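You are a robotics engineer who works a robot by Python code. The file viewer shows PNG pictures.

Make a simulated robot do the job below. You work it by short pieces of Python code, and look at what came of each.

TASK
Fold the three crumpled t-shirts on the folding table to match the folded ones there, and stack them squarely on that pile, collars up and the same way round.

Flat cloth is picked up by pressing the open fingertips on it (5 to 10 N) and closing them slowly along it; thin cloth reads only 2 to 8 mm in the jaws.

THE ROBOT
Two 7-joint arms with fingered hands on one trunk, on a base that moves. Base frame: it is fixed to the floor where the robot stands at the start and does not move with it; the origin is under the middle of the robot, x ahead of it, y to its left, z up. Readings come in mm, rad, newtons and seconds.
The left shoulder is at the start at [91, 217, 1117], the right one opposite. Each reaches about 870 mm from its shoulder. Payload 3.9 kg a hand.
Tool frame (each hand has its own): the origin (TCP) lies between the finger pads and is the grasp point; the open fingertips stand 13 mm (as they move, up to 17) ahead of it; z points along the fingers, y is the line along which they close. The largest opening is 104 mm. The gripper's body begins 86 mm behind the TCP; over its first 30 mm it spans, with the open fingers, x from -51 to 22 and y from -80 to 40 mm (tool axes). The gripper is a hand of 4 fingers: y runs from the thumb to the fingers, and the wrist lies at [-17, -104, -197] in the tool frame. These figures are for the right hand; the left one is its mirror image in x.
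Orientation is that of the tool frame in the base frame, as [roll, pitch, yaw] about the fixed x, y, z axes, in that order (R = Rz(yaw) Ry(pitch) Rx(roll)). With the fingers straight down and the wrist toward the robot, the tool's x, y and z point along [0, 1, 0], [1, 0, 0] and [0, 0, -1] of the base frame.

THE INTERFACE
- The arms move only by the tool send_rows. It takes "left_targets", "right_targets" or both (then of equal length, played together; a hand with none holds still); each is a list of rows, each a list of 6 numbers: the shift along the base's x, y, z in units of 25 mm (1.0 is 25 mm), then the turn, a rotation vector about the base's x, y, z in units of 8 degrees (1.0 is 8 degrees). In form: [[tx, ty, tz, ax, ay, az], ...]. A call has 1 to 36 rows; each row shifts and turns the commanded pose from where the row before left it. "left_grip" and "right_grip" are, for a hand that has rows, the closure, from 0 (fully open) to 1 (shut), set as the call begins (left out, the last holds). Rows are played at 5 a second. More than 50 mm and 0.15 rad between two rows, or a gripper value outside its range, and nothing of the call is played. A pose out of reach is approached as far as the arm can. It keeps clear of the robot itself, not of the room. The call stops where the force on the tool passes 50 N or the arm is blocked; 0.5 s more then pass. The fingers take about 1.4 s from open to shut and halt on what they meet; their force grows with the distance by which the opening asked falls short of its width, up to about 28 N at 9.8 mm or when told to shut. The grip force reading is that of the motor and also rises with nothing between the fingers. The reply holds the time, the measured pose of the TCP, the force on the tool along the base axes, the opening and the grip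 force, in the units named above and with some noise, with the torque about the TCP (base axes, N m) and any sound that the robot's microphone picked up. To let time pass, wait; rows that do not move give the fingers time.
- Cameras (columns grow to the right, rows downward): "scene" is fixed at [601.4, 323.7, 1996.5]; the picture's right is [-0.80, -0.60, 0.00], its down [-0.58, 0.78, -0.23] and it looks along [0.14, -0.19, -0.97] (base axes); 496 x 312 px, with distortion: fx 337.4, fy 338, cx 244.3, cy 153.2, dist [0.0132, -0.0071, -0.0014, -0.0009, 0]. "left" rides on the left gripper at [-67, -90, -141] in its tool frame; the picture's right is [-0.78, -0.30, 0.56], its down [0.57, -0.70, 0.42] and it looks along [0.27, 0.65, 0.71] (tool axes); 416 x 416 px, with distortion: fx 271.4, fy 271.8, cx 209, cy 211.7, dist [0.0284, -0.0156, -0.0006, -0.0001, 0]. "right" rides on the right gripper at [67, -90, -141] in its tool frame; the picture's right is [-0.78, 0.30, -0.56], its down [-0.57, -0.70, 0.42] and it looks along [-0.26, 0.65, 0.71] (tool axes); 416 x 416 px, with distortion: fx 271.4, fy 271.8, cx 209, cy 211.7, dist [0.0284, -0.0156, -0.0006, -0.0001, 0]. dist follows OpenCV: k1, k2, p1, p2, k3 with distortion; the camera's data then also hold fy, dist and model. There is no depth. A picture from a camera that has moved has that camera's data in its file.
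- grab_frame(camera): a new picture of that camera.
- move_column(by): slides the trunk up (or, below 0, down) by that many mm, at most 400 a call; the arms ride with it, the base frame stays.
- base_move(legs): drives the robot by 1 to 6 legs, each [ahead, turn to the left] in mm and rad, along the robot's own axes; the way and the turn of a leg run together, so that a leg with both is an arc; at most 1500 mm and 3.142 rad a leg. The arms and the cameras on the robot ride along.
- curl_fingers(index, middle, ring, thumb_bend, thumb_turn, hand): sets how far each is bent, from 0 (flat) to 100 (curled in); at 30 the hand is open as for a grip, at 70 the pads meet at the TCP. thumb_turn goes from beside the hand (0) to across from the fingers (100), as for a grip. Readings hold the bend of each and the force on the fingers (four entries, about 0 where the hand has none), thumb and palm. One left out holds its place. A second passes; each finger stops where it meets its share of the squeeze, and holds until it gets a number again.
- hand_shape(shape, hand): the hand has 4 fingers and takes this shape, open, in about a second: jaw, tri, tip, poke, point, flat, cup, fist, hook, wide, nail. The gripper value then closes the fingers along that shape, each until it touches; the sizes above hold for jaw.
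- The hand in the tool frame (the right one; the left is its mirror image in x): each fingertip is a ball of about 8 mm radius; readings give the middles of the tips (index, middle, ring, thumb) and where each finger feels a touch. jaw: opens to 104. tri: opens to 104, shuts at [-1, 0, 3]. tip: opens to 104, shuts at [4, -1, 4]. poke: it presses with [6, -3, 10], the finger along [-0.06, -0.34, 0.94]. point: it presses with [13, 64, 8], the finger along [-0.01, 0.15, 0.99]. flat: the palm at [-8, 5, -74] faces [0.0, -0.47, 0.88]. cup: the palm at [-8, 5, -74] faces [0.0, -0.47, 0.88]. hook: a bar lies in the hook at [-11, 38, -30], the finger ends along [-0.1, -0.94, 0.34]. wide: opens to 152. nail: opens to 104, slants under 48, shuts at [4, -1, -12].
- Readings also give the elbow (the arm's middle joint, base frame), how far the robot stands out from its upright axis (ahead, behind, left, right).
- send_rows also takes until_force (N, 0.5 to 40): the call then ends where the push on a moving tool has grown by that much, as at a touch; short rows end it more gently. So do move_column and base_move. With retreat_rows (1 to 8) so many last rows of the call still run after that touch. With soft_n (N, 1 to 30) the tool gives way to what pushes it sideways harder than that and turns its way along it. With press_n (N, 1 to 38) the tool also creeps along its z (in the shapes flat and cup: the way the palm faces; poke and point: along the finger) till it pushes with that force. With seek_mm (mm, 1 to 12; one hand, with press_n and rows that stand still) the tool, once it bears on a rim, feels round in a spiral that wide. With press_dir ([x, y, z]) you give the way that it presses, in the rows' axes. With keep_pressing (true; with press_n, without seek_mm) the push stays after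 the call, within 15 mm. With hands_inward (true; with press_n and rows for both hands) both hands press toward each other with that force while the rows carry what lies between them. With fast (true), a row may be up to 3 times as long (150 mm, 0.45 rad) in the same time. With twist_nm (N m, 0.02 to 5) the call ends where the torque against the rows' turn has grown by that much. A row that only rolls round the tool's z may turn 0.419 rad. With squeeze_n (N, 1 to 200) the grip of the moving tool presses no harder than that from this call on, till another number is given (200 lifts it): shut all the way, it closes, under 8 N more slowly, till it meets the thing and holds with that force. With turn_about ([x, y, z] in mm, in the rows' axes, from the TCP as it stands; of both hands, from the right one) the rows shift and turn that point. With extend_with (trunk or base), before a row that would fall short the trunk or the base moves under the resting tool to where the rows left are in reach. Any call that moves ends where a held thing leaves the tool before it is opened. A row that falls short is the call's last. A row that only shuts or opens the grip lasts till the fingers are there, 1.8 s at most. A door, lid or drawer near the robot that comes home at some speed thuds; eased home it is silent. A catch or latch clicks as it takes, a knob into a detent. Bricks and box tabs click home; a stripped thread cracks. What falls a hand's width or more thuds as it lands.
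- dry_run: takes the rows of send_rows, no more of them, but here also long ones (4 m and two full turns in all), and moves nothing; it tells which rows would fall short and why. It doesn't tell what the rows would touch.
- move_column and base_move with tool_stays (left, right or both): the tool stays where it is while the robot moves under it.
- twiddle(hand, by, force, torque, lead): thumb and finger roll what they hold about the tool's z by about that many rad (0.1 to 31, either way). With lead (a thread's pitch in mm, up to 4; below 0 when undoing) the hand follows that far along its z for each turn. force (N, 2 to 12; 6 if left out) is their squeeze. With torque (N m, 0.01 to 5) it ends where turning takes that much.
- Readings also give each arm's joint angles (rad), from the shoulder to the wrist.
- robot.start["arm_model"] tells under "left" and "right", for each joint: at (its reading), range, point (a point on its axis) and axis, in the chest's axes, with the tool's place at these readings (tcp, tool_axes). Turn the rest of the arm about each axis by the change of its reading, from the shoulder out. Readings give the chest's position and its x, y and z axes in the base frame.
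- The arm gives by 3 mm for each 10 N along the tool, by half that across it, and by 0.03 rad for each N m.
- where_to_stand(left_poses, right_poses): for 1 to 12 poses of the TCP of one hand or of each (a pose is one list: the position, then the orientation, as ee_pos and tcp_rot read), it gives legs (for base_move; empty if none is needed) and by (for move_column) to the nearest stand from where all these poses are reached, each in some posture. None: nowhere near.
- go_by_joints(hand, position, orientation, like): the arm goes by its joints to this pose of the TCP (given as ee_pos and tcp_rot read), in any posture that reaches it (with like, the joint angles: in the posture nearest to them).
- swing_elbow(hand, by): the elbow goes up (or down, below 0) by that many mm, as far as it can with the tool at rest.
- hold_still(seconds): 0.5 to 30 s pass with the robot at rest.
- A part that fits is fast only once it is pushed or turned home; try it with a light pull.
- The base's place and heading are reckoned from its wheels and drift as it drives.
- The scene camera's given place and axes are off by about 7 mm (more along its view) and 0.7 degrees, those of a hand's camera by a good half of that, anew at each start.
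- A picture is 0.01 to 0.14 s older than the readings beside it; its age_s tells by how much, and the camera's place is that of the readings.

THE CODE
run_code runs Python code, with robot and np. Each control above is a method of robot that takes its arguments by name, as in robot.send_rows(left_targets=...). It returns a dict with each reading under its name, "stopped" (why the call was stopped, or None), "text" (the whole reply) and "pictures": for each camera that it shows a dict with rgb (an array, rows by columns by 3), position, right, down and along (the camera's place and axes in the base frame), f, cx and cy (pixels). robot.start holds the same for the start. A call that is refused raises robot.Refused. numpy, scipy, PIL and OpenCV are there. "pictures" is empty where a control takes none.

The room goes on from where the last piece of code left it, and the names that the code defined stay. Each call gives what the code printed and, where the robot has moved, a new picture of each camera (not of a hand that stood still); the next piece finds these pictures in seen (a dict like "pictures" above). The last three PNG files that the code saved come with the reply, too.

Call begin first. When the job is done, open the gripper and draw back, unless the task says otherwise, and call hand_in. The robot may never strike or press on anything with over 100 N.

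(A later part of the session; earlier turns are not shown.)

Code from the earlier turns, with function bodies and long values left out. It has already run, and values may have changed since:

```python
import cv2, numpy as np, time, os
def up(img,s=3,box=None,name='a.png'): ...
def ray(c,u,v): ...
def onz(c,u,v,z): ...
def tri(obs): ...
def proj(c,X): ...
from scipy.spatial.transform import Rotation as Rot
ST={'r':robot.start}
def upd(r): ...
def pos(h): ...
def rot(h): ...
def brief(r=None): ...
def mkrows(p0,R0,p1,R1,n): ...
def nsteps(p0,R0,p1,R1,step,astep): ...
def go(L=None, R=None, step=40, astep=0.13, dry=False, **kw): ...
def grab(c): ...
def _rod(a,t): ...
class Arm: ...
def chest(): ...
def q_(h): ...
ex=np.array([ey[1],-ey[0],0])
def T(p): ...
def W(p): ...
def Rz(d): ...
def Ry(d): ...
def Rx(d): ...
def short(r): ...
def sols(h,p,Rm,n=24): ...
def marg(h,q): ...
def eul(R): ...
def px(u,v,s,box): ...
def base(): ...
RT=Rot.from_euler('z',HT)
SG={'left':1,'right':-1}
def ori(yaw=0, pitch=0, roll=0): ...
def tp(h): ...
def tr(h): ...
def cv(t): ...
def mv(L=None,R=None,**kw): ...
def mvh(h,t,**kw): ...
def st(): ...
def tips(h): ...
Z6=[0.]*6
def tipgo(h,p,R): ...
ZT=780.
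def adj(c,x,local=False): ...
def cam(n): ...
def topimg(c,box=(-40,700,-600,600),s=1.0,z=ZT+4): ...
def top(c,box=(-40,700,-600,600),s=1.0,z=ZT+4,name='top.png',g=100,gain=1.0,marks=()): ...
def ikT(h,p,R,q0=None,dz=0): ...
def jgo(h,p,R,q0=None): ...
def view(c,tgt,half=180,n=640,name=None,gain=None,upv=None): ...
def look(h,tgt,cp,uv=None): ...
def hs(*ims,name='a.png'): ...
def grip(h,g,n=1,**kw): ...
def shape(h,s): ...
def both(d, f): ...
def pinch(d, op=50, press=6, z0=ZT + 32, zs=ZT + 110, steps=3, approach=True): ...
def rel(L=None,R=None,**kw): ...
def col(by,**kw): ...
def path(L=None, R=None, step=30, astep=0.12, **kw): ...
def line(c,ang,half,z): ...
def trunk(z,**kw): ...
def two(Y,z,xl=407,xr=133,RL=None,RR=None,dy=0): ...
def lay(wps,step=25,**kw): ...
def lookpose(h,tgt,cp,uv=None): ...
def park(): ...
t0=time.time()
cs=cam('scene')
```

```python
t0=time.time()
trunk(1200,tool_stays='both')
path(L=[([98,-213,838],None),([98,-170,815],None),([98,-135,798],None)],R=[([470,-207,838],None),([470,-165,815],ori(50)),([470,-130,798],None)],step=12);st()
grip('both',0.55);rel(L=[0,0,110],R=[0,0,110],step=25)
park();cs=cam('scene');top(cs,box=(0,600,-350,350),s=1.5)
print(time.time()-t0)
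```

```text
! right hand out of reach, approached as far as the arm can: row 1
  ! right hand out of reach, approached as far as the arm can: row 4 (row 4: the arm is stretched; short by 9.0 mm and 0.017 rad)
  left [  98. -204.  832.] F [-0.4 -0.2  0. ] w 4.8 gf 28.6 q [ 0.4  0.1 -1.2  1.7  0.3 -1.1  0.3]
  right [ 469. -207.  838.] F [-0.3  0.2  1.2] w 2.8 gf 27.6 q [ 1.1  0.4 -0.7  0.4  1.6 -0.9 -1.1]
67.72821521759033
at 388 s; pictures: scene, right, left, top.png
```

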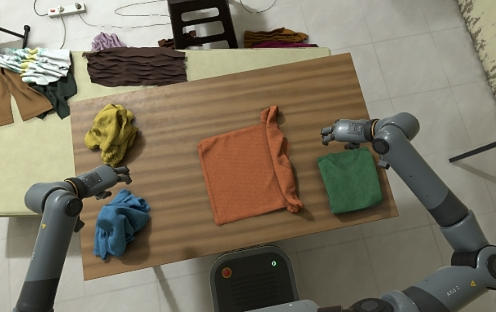

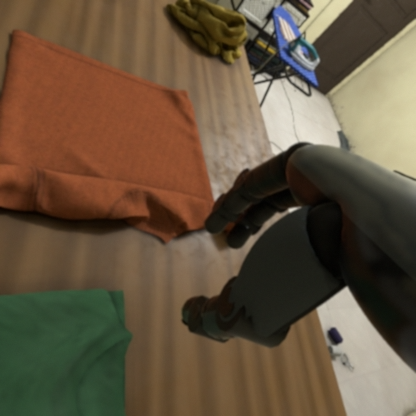

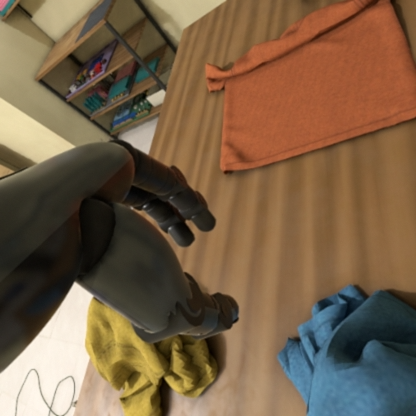

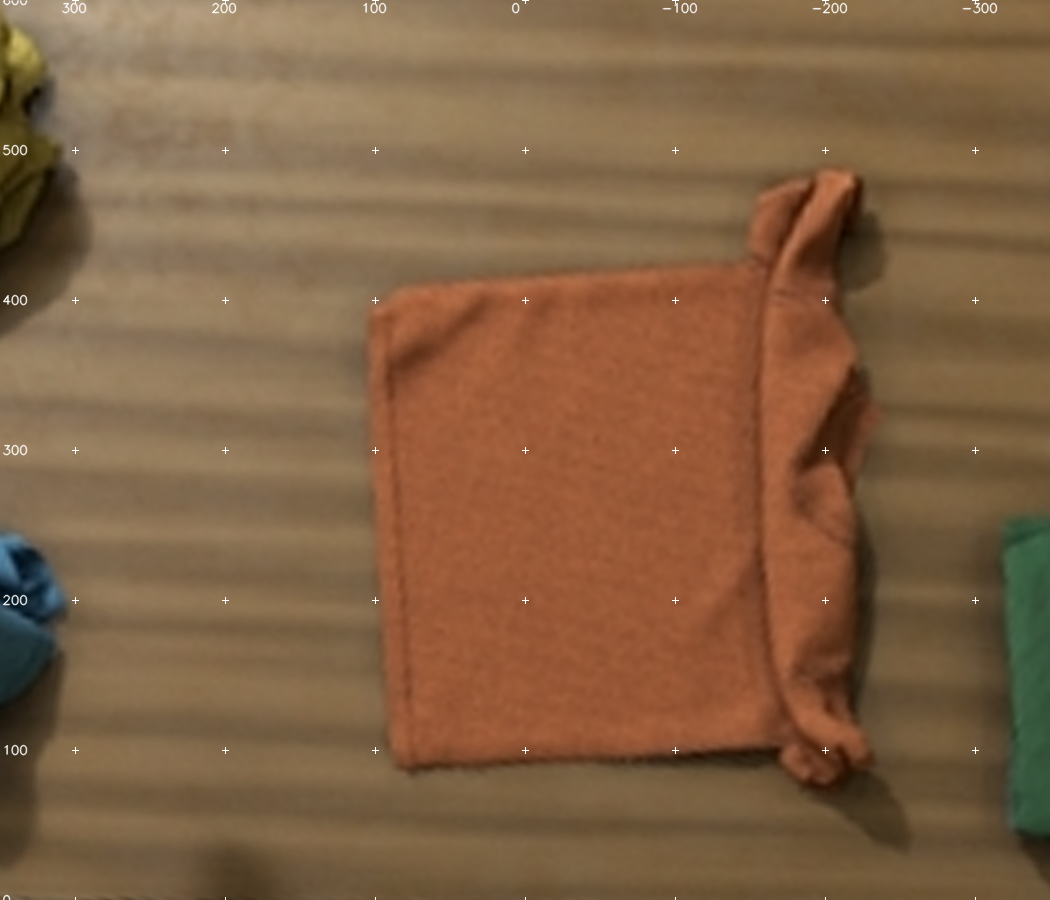

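```python
t0=time.time()
import re
class Halt(Exception): pass
def chk(r,ok=False):
    short(r)
    m=re.findall(r'short by ([\d.]+) mm',r['text'])
    if (m or r['stopped']) and not ok: st();raise Halt('fell short or stopped')
    return r
def path(L=None,R=None,step=30,astep=0.12,ok=False,**kw):
    d={h:w for h,w in(('left',L),('right',R)) if w is not None}
    cur={h:(pos(h),rot(h)) for h in d};rows={h:[] for h in d}
    for i in range(len(list(d.values())[0])):
        tg={}
        for h in d:
            p,Rr=cv(d[h][i]);tg[h]=(cur[h][0],cur[h][1],cur[h][0] if p is None else p,cur[h][1] if Rr is None else Rr)
        n=max(nsteps(*v,step,astep) for v in tg.values())
        for h,v in tg.items(): rows[h]+=mkrows(*v,n);cur[h]=v[2:]
    n=len(list(rows.values())[0])
    if kw.pop('dry',False):
        r=robot.dry_run(**{h+'_targets':v[:36] for h,v in rows.items()});print(n,[l for l in r['text'].split('\n') if 'reach' in l or 'short' in l]);return r
    for i in range(0,n,36):
        r=chk(upd(robot.send_rows(**{h+'_targets':v[i:i+36] for h,v in rows.items()},**kw)),ok)
        if r['stopped']: break
    return r
def mv(L=None,R=None,step=40,**kw):
    return path(L=None if L is None else [L],R=None if R is None else [R],step=step,**kw)
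trunk(1190)
PA={'left':(390,84,ori(-60)),'right':(106,72,ori(45))}
pinch(PA,op=44,zs=ZT+80,steps=2)
mv(L=([392,-20,980],ori(-60,10)),R=([112,-20,980],ori(60)),step=25)
trunk(1420)
mv(L=([405,-150,1240],ori(-60,25)),R=([127,-150,1240],ori(60)),step=25)
upd(robot.hold_still(seconds=.5));st()
cs=cam('scene');hs(view(cs,[270,-150,1000],300,upv=ex));print(time.time()-t0)
```

```text
pressed {'left': [391.0, 83.0, 793.0], 'right': [106.0, 72.0, 793.0]}
shut {'left': ([389.0, 83.0, 794.0], 0.1, 27.7), 'right': ([106.0, 73.0, 793.0], 3.3, 28.3)}
  ! right hand out of reach, approached as far as the arm can: row 3 (row 3: joint 4, 6 at its end (1 is at the shoulder); short by 24.0 mm and 0.0 rad)
  left [ 399.  -84. 1224.] F [-0.3  0.1 -1.1] w 0.1 gf 28.4 q [ 1.   0.4 -0.7  1.5  1.1 -1.  -0.1]
  right [ 117.  -62. 1215.] F [ 0.4 -0.2 -0.4] w 1.6 gf 28.1 q [ 0.2  0.1 -0.4  2.5  0.5 -2.  -0.2]
Traceback (most recent call last):
  File "code48", line 33, in <module>
    mv(L=([405,-150,1240],ori(-60,25)),R=([127,-150,1240],ori(60)),step=25)
    ~~^^^^^^^^^^^^^^^^^^^^^^^^^^^^^^^^^^^^^^^^^^^^^^^^^^^^^^^^^^^^^^^^^^^^^
  File "code48", line 27, in mv
    return path(L=None if L is None else [L],R=None if R is None else [R],step=step,**kw)
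  File "code48", line 23, in path
    r=chk(upd(robot.send_rows(**{h+'_targets':v[i:i+36] for h,v in rows.items()},**kw)),ok)
  File "code48", line 8, in chk
    if (m or r['stopped']) and not ok: st();raise Halt('fell short or stopped')
                                            ^^^^^^^^^^^^^^^^^^^^^^^^^^^^^^^^^^^
Halt: fell short or stopped
at 409 s; pictures: scene, right, left
```

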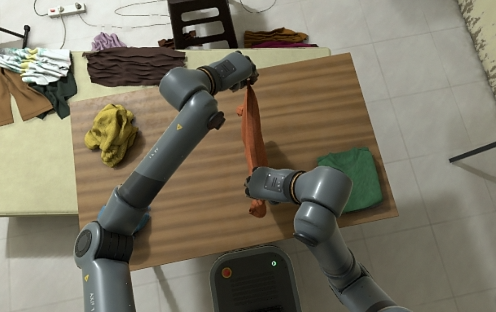

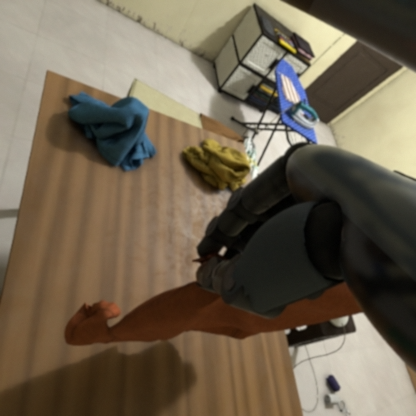

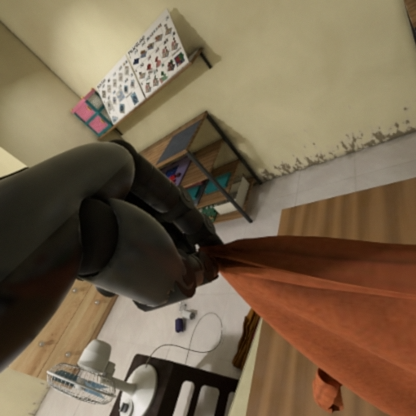

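```python
t0=time.time()
trunk(1480,tool_stays='both')
lay([(-200,1235,405,130,ori(-60,30),ori(75))])
lay([(-160,1190,405,130),(-20,1070,405,130,ori(-60,22),ori(65))]);st()
trunk(1310,tool_stays='both')
lay([(120,910,405,130,ori(-60,8),ori(60))]);st()
trunk(1200,tool_stays='both')
lay([(200,825,406,129,ori(-60),ori(50)),(222,797,407,128)],step=20);st()
top(cam('scene'),box=(0,600,-350,350),s=1.5);print(time.time()-t0)
```

```text
left [ 405.  -21. 1068.] F [-1.4 -0.6  0.4] w 0.1 gf 28.2 q [ 0.7  0.4 -0.8  1.2  1.5 -0.5 -0.7]
  right [ 131.  -23. 1072.] F [ 0.6  0.2 -0.8] w 1.5 gf 28.1 q [ 0.   0.4 -0.7  2.1  0.5 -1.3 -0.3]
  left [404. 121. 908.] F [ 0.1 -0.6  0.6] w 0.1 gf 27.8 q [ 0.8  0.7 -0.8  1.3  1.5 -0.8 -0.7]
  right [128. 119. 909.] F [ 0.2 -1.1  1.1] w 1.6 gf 28.1 q [ 0.3  0.2 -1.   1.9  0.3 -1.2  0.1]
  left [407. 221. 796.] F [-0.4 -1.   0.2] w 0.1 gf 28.1 q [ 0.8  0.8 -0.8  1.1  1.6 -1.  -0.8]
  right [128. 224. 796.] F [-0.1  0.2  0.6] w 1.6 gf 28.0 q [ 0.6  0.  -1.3  1.6  0.2 -1.2  0.6]
222.10940623283386
at 427 s; pictures: scene, right, left, top.png
```

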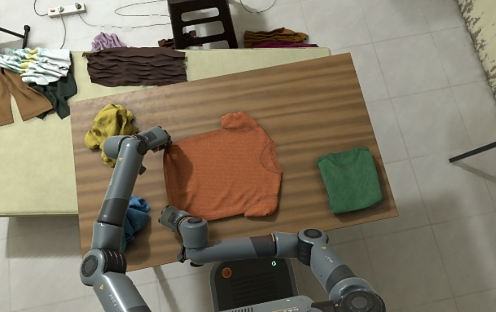

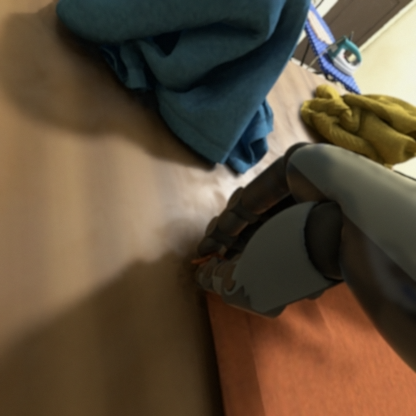

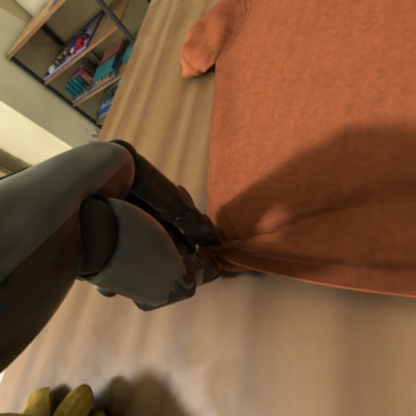

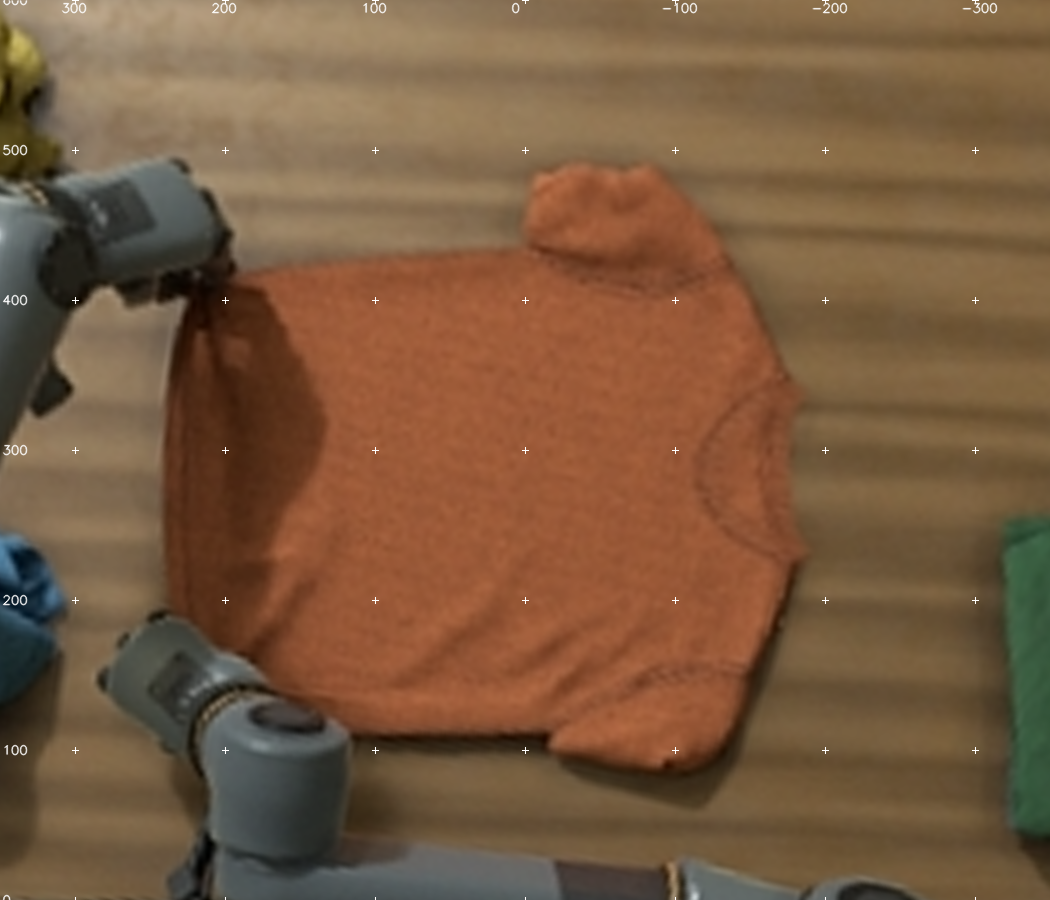

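```python
t0=time.time()
grip('both',0.6);rel(L=[0,15,100],R=[0,15,100],step=25)
park();trunk(1150)
def avgcam(n='scene',k=4):
    cs=[cam(n) for _ in range(k)];c=dict(cs[0]);c['rgb']=np.mean([x['rgb'] for x in cs],0).round().astype(np.uint8);return c
cs=avgcam();top(cs,box=(20,560,-280,320),s=1.8,g=50);st();print(time.time()-t0)
```

```text
left [249. 338. 950.] F [ 0.3  0.7 -0.1] w 42.5 gf 0.1 q [ 0.3  1.7 -0.3  1.9  2.1 -1.  -0.7]
  right [ 247. -343.  950.] F [ 0.2 -0.8 -0.5] w 42.6 gf 0.0 q [ 0.3  1.1  0.1  1.9  1.6 -1.5 -0.6]
24.483453512191772
at 435 s; pictures: scene, right, left, top.png
```

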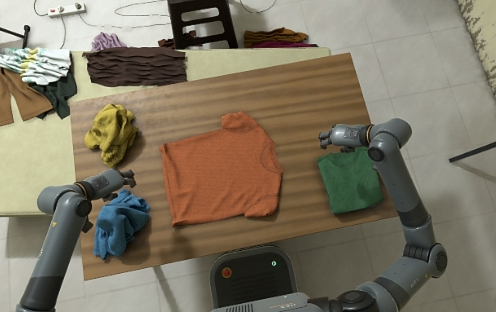

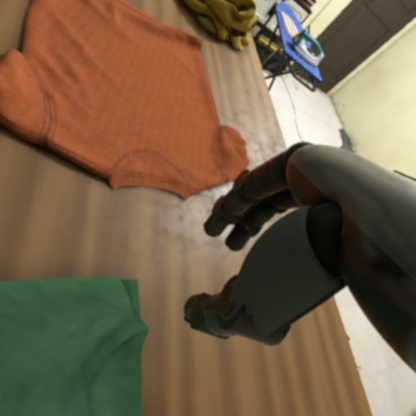

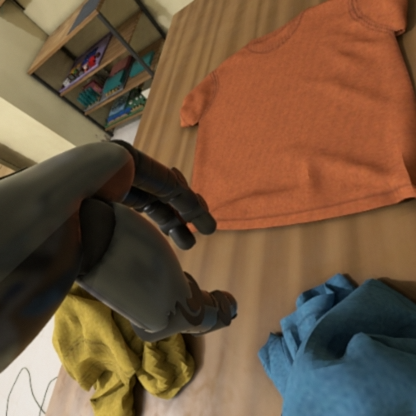

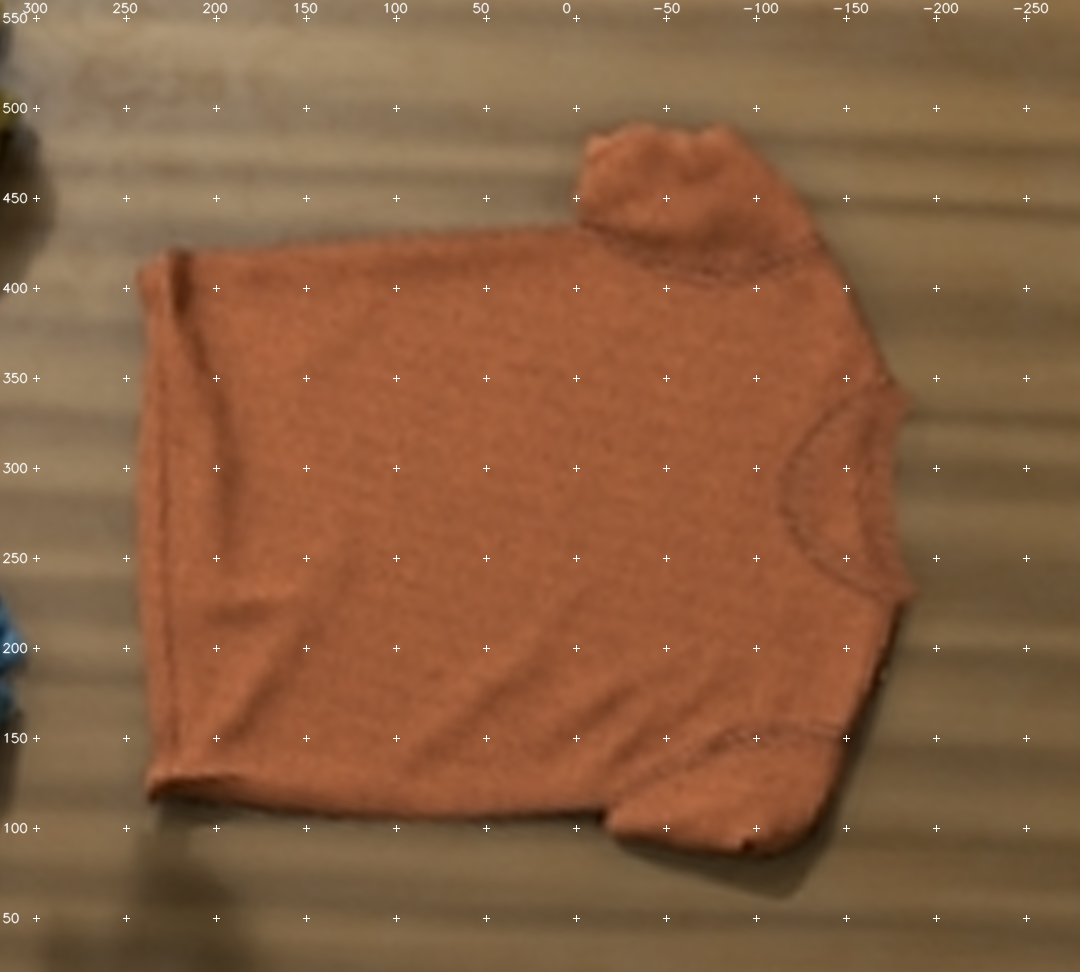

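```python
t0=time.time()
def pinch2(d,press=6,z0=ZT+28,zs=ZT+85,steps=2):
    # d: hand -> dict(p=(x,y),R=Rot,op=mm,sh=(dx,dy) shift while closing)
    g={h:1-v['op']/104 for h,v in d.items()};G=lambda f:{h+'_grip':float(g[h]+(1-g[h])*f) for h in d}
    if zs: mv(**both(d,lambda h,v:([*v['p'],zs],v['R'])),**G(0))
    mv(**both(d,lambda h,v:([*v['p'],z0],v['R'])),step=20,**G(0))
    r=upd(robot.send_rows(**{h+'_targets':[Z6]*8 for h in d},press_n=press));short(r);print('pressed',{h:tp(h).round().tolist() for h in d})
    for k in range(1,steps+1):
        rows={}
        for h,v in d.items():
            s=RT.apply([*v.get('sh',(0,0)),0])/steps/25/2;rows[h+'_targets']=[[*map(float,s),0,0,0]]*2+[Z6]
        r=upd(robot.send_rows(**rows,**G(k/steps),press_n=press));short(r)
    r=upd(robot.send_rows(**{h+'_targets':[Z6]*2 for h in d},**G(1)))
    print('shut',{h:(tp(h).round().tolist(),r[h+'_width'],r[h+'_finger_force']) for h in d})
def arc(p0,p1,hgt,n=6,R0=None,R1=None,upto=None):
    p0=np.array(p0,float);p1=np.array(p1,float);w=[]
    for k in range(1,n+1):
        a=np.pi*k/n;f=(1-np.cos(a))/2;p=p0+(p1-p0)*f;p[2]+=hgt*np.sin(a)
        w.append((p,None if R1 is None else Rot.from_rotvec((R1*R0.inv()).as_rotvec()*k/n)*R0))
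    return w
pinch2({'left':dict(p=(417,222),R=ori(-10),op=26,sh=(-10,0)),'right':dict(p=(478,-72),R=ori(10),op=36,sh=(-6,0))},z0=ZT+35)
wl=arc(tp('left'),[318,222,803],32);wr=arc(tp('right'),[282,-76,806],70)
path(L=wl[:3],R=wr[:3],step=15)
a=view(cam('left'),tp('left'),90,n=500);b=view(cam('right'),tp('right'),120,n=500)
path(L=wl[3:],R=wr[3:],step=15);st()
hs(a,b);top(cam('scene'),box=(20,560,-280,320),s=1.5,g=50);print(time.time()-t0)
```

```text
pressed {'left': [415.0, 222.0, 797.0], 'right': [479.0, -73.0, 795.0]}
shut {'left': ([405.0, 221.0, 792.0], 1.6, 27.9), 'right': ([474.0, -74.0, 794.0], 4.5, 28.6)}
  left [318. 224. 802.] F [1.1 0.  1.9] w 0.0 gf 27.9 q [ 0.4  1.1 -0.8  2.   0.6 -1.   0.8]
  right [284. -76. 807.] F [0.6 0.8 0.2] w 4.4 gf 28.4 q [ 0.4  0.5 -0.8  1.9  0.2 -1.3  0.8]
143.5841326713562
at 451 s; pictures: scene, right, left, a.png, top.png
```

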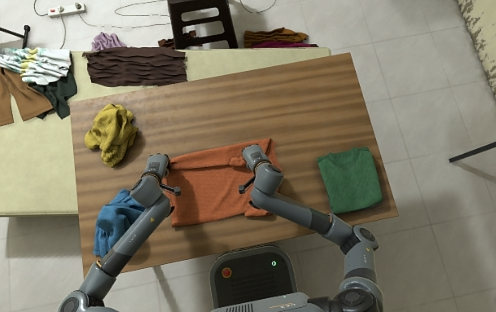

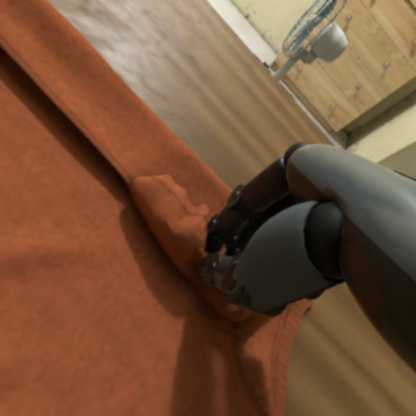

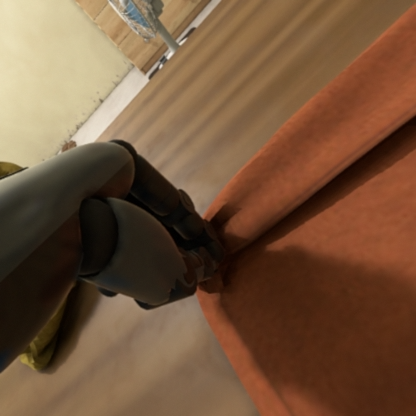

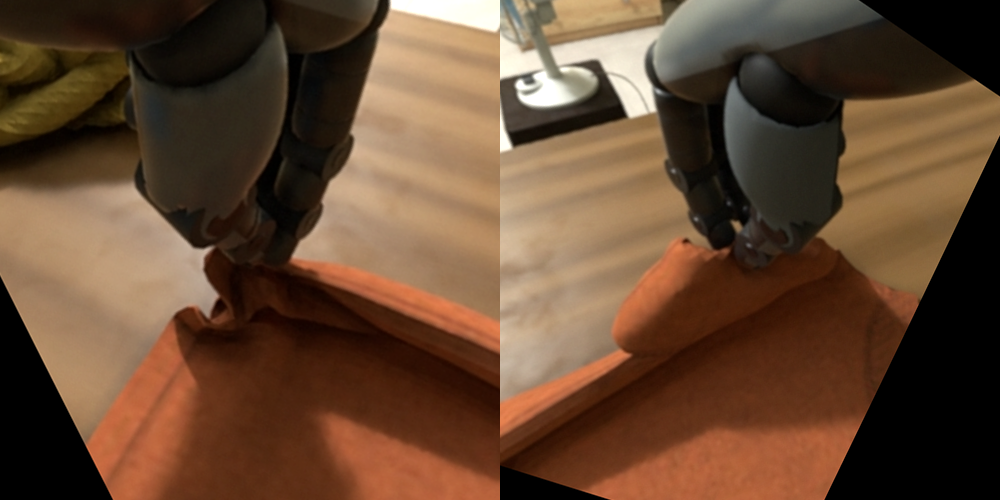

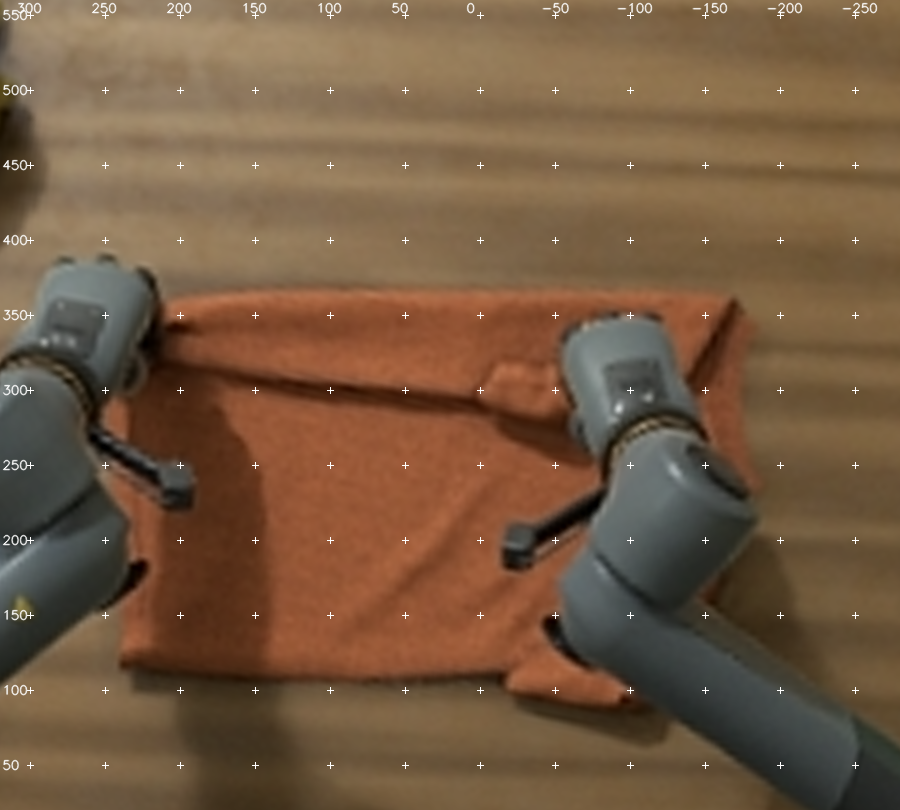

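```python
t0=time.time()
path(R=[([320,-75,850],None),([400,-74,872],None),([350,-75,855],None),([318,-76,828],None),([306,-76,805],None)],step=18)
grip('both',0.75);rel(L=[-22,0,1],R=[-22,0,2],step=10);rel(L=[-10,0,90],R=[-10,0,90],step=25)
park();cs=avgcam();top(cs,box=(20,560,-280,320),s=1.8,g=50);st();print(time.time()-t0)
```

```text
left [ 249.  341. 1000.] F [-0.6  0.2 -0.2] w 26.4 gf 0.2 q [ 0.4  1.7 -0.2  1.9  2.2 -1.1 -0.7]
  right [ 250. -342. 1002.] F [ 0.1 -0.1  0. ] w 24.8 gf 0.1 q [ 0.4  1.   0.2  1.9  1.6 -1.7 -0.5]
63.341737270355225
at 460 s; pictures: scene, right, left, top.png
```

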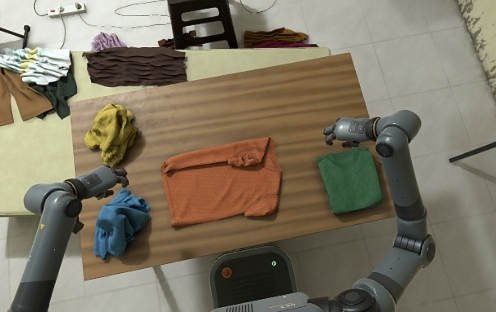

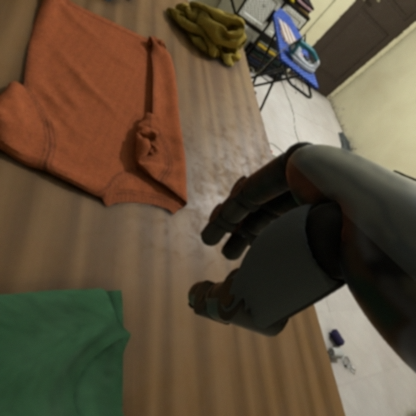

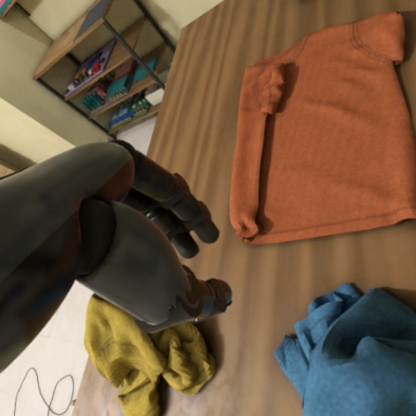

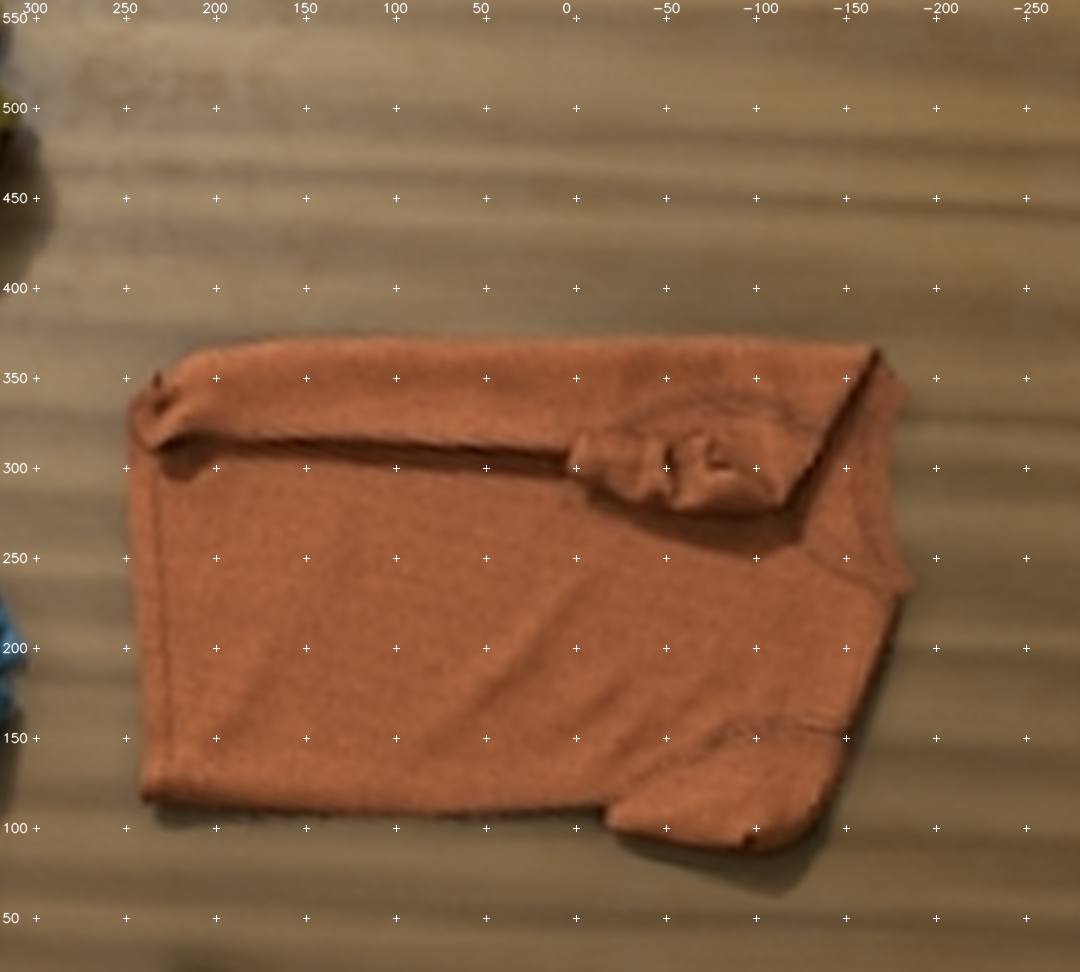

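```python
t0=time.time()
trunk(1270)
jgo('left',[150,240,930],ori(-15));jgo('right',[140,-130,930],ori(15));st()
pinch2({'left':dict(p=(117,220),R=ori(-12),op=28,sh=(10,0)),'right':dict(p=(102,-88),R=ori(12),op=36,sh=(6,0))},z0=ZT+35)
wl=arc(tp('left'),[216,222,803],32);wr=arc(tp('right'),[232,-90,807],55)
path(L=wl,R=wr,step=15);st()
top(cam('scene'),box=(20,560,-280,320),s=1.5,g=50);print(time.time()-t0)
```

```text
ik err left 23 [-0.33  1.16 -0.31  2.43  0.43 -0.97  0.71]
ik err right 15 [ 0.12  1.01 -0.87  2.43  0.16 -1.23  0.99]
  left [148. 241. 930.] F [ 0.7 -0.  -0.7] w 26.4 gf 0.2 q [-0.3  1.1 -0.3  2.5  0.4 -1.   0.7]
  right [ 139. -129.  930.] F [-0.7 -0.5 -0.1] w 24.8 gf 0.1 q [ 0.1  1.  -0.8  2.4  0.2 -1.2  1. ]
pressed {'left': [117.0, 220.0, 797.0], 'right': [103.0, -89.0, 795.0]}
shut {'left': ([125.0, 220.0, 794.0], 2.1, 28.2), 'right': ([106.0, -89.0, 795.0], 7.1, 28.0)}
  left [218. 225. 800.] F [-0.2 -0.1 -0.4] w 0.1 gf 28.3 q [-0.1  0.8 -0.6  2.   0.2 -0.8  0.7]
  right [234. -91. 805.] F [ 0.1 -0.1  0.2] w 6.6 gf 28.2 q [ 0.3  0.6 -1.   1.8  0.1 -1.   1. ]
182.74627947807312
at 478 s; pictures: scene, right, left, top.png
```

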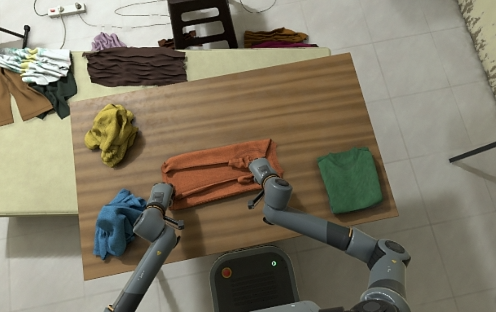

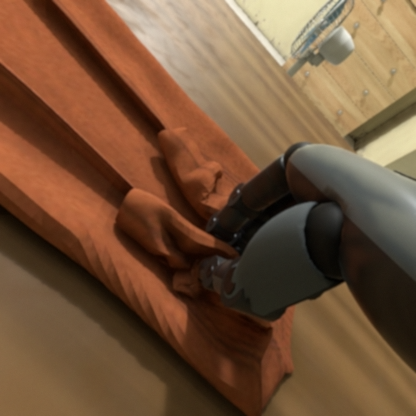

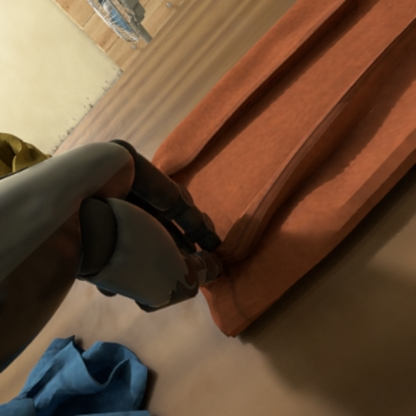

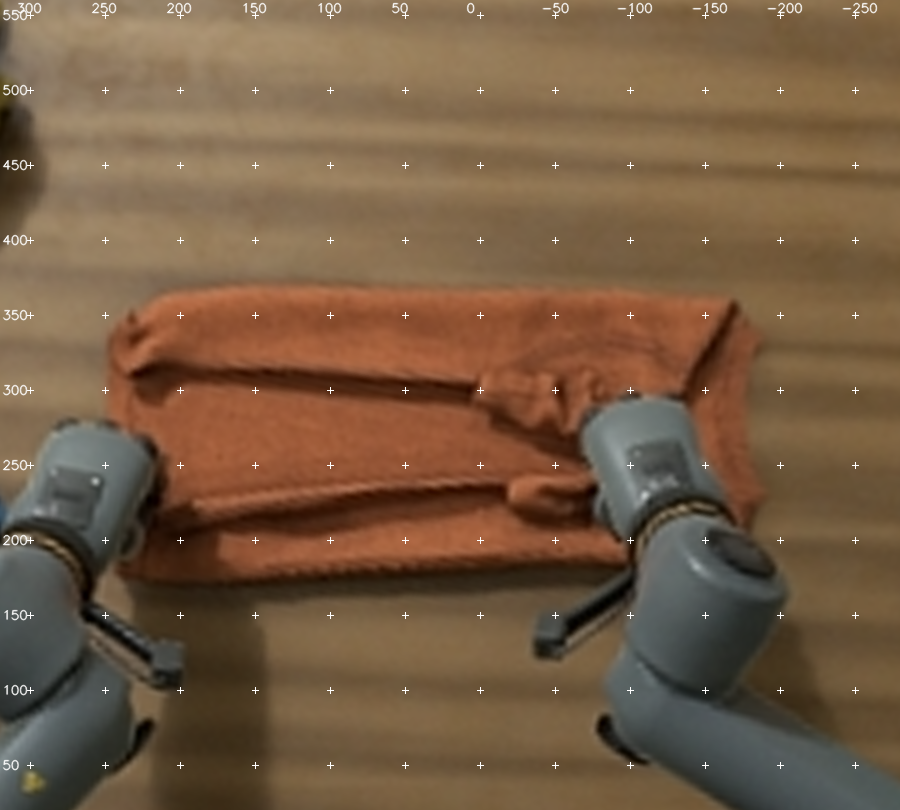

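```python
t0=time.time()
grip('both',0.72);rel(L=[28,0,0],R=[22,0,2],step=10);rel(L=[10,0,90],R=[10,0,90],step=25)
park();cs=avgcam();cl=cam('left');cr=cam('right');top(cs,box=(120,420,-230,300),s=2,g=50)
hs(view(cl,[270,180,790],130),view(cr,[275,-110,790],130));st();print(time.time()-t0)
```

```text
left [249. 339. 998.] F [-0.5  0.7  0.6] w 31.0 gf 0.0 q [ 0.1  1.4 -0.2  1.9  1.8 -1.1 -0.7]
  right [ 249. -344. 1001.] F [-0.3  0.   0.2] w 28.6 gf 0.1 q [ 0.4  1.4 -0.4  1.9  1.9 -1.  -0.8]
177.06621670722961
at 488 s; pictures: scene, right, left, top.png, a.png
```

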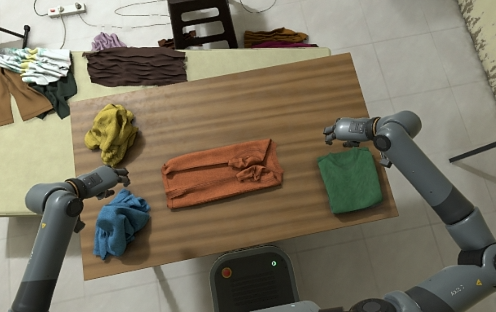

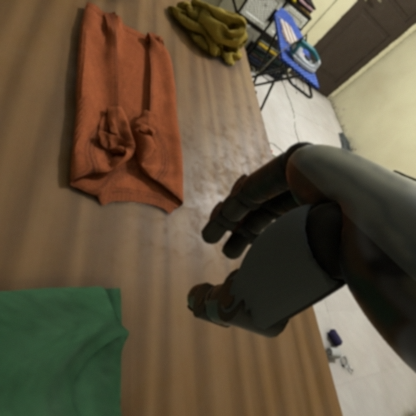

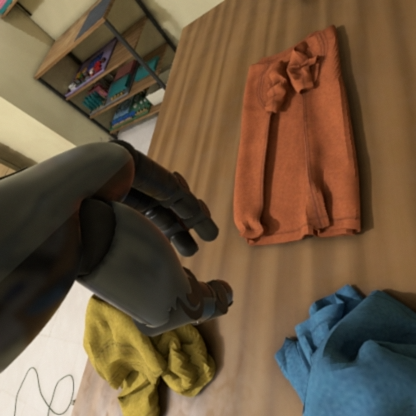

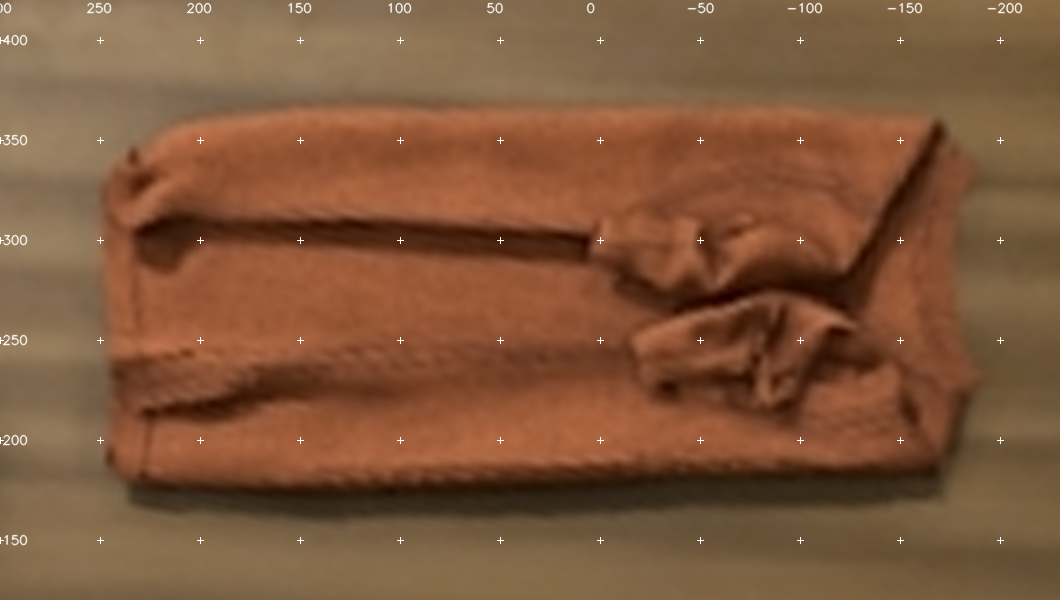

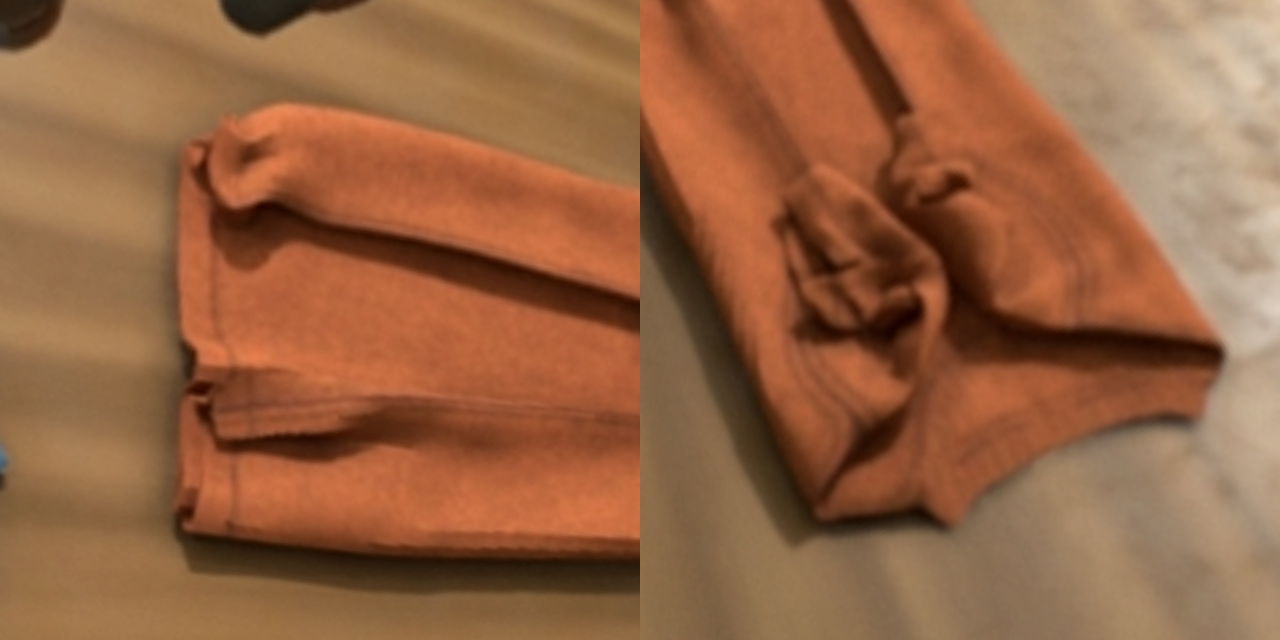

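```python
t0=time.time()
shape('right','flat');print(ST['r']['right_fingertips'],ST['r']['right_bend'])
n=np.array([0,-.47,.88]);
for p in list(ST['r']['right_fingertips'])+[[-8,5,-74],[67,-90,-141],[-17,-104,-197]]: print(p,round(float((np.array(p)-[-8,5,-74])@n),1))
cl=look('left',tp('right')+[0,20,40],[200,50,1060],uv=(290,200));hs(view(cl,tp('right')+[0,-40,70],200));print(time.time()-t0)
```

```text
[[16.3, 92.7, -21.2], [-11.3, 102.4, -16.4], [-37.6, 92.9, -19.0], [46.8, 52.7, -43.5]] [2.0, 2.0, 4.0, 35.0, 7.0]
[16.3, 92.7, -21.2] 5.2
[-11.3, 102.4, -16.4] 4.9
[-37.6, 92.9, -19.0] 7.1
[46.8, 52.7, -43.5] 4.4
[-8, 5, -74] 0.0
[67, -90, -141] -14.3
[-17, -104, -197] -57.0
5.690004587173462
at 491 s; pictures: scene, right, left, a.png
```

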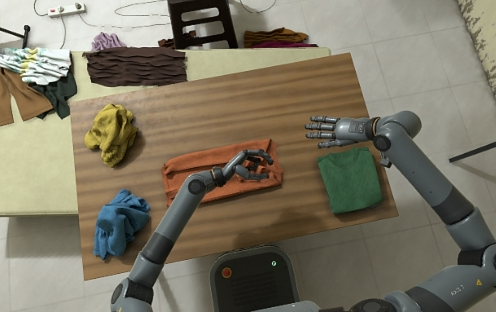

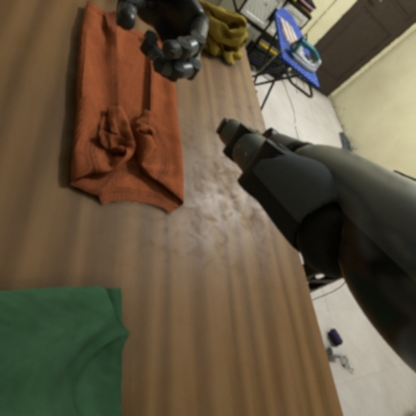

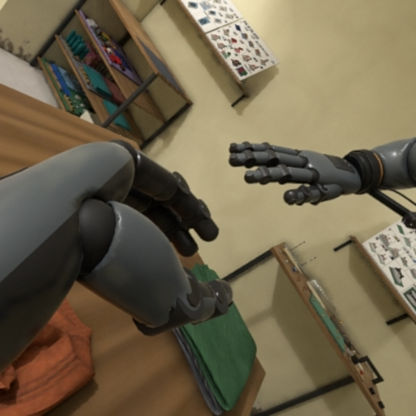

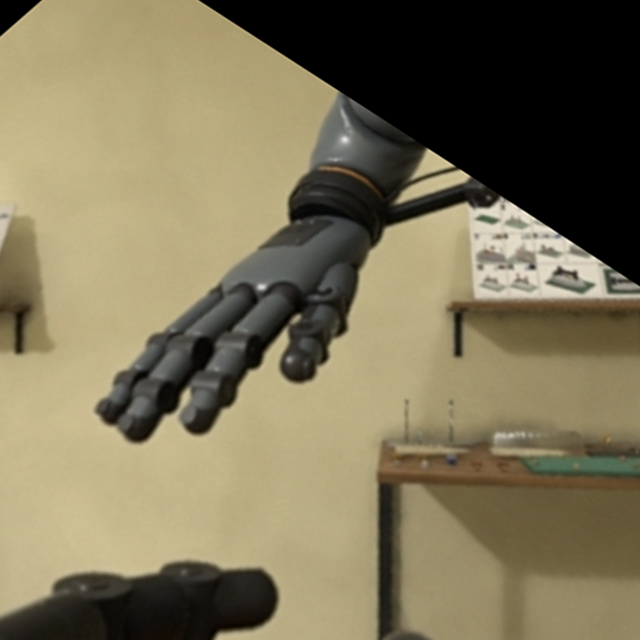

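```python
t0=time.time()
def patpose(h,xy,yaw,zc,pitch=21):
    R=ori(yaw,pitch);k=np.array([10*SG[h],82,-20.]) # pad point under the outer finger links
    return np.array([xy[0],xy[1],zc])-R.apply(k),R
def pat(h,xy,yaw,F=12,z0=ZT+45,zs=ZT+75,pitch=21):
    mvh(h,patpose(h,xy,yaw,zs,pitch));mvh(h,patpose(h,xy,yaw,z0,pitch),step=20)
    r=upd(robot.send_rows(**{h+'_targets':[Z6]*12},press_n=F,press_dir=[0,0,-1]));short(r)
    print('pat',xy,'tips z',tips(h)[:,2].round(),'F',r[h+'_ft_force'],r[h+'_finger forces'])
    mvh(h,patpose(h,xy,yaw,zs,pitch),step=25)
mv(L=([250,340,1000],ori(-60)));trunk(1200)
pat('right',(248,-60),70)
mv(R=([250,-340,1000],ori(60)))
cs=avgcam();cr=cam('right');top(cs,box=(120,420,-230,300),s=2,g=50)
hs(view(cam('left'),[275,-80,790],130),view(cr,[275,-110,790],130));st();print(time.time()-t0)
```

```text
pat (248, -60) tips z [790. 791. 792. 795.] F [1.0, 0.2, 7.9] [0.0, 0.0, 0.1, 0.0, 0.1, 0.1]
  left [252. 342. 932.] F [ 0.5  0.6 -0.7] w 31.1 gf 0.1 q [ 0.2  1.3 -0.2  1.9  1.8 -1.1 -0.7]
  right [ 253. -342. 1000.] F [ 0.6 -0.7  0.7] w 0.0 gf 0.1 q [ 0.4  1.5 -0.3  1.9  1.9 -1.1 -0.7]
50.16843795776367
at 505 s; pictures: scene, right, left, top.png, a.png
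```

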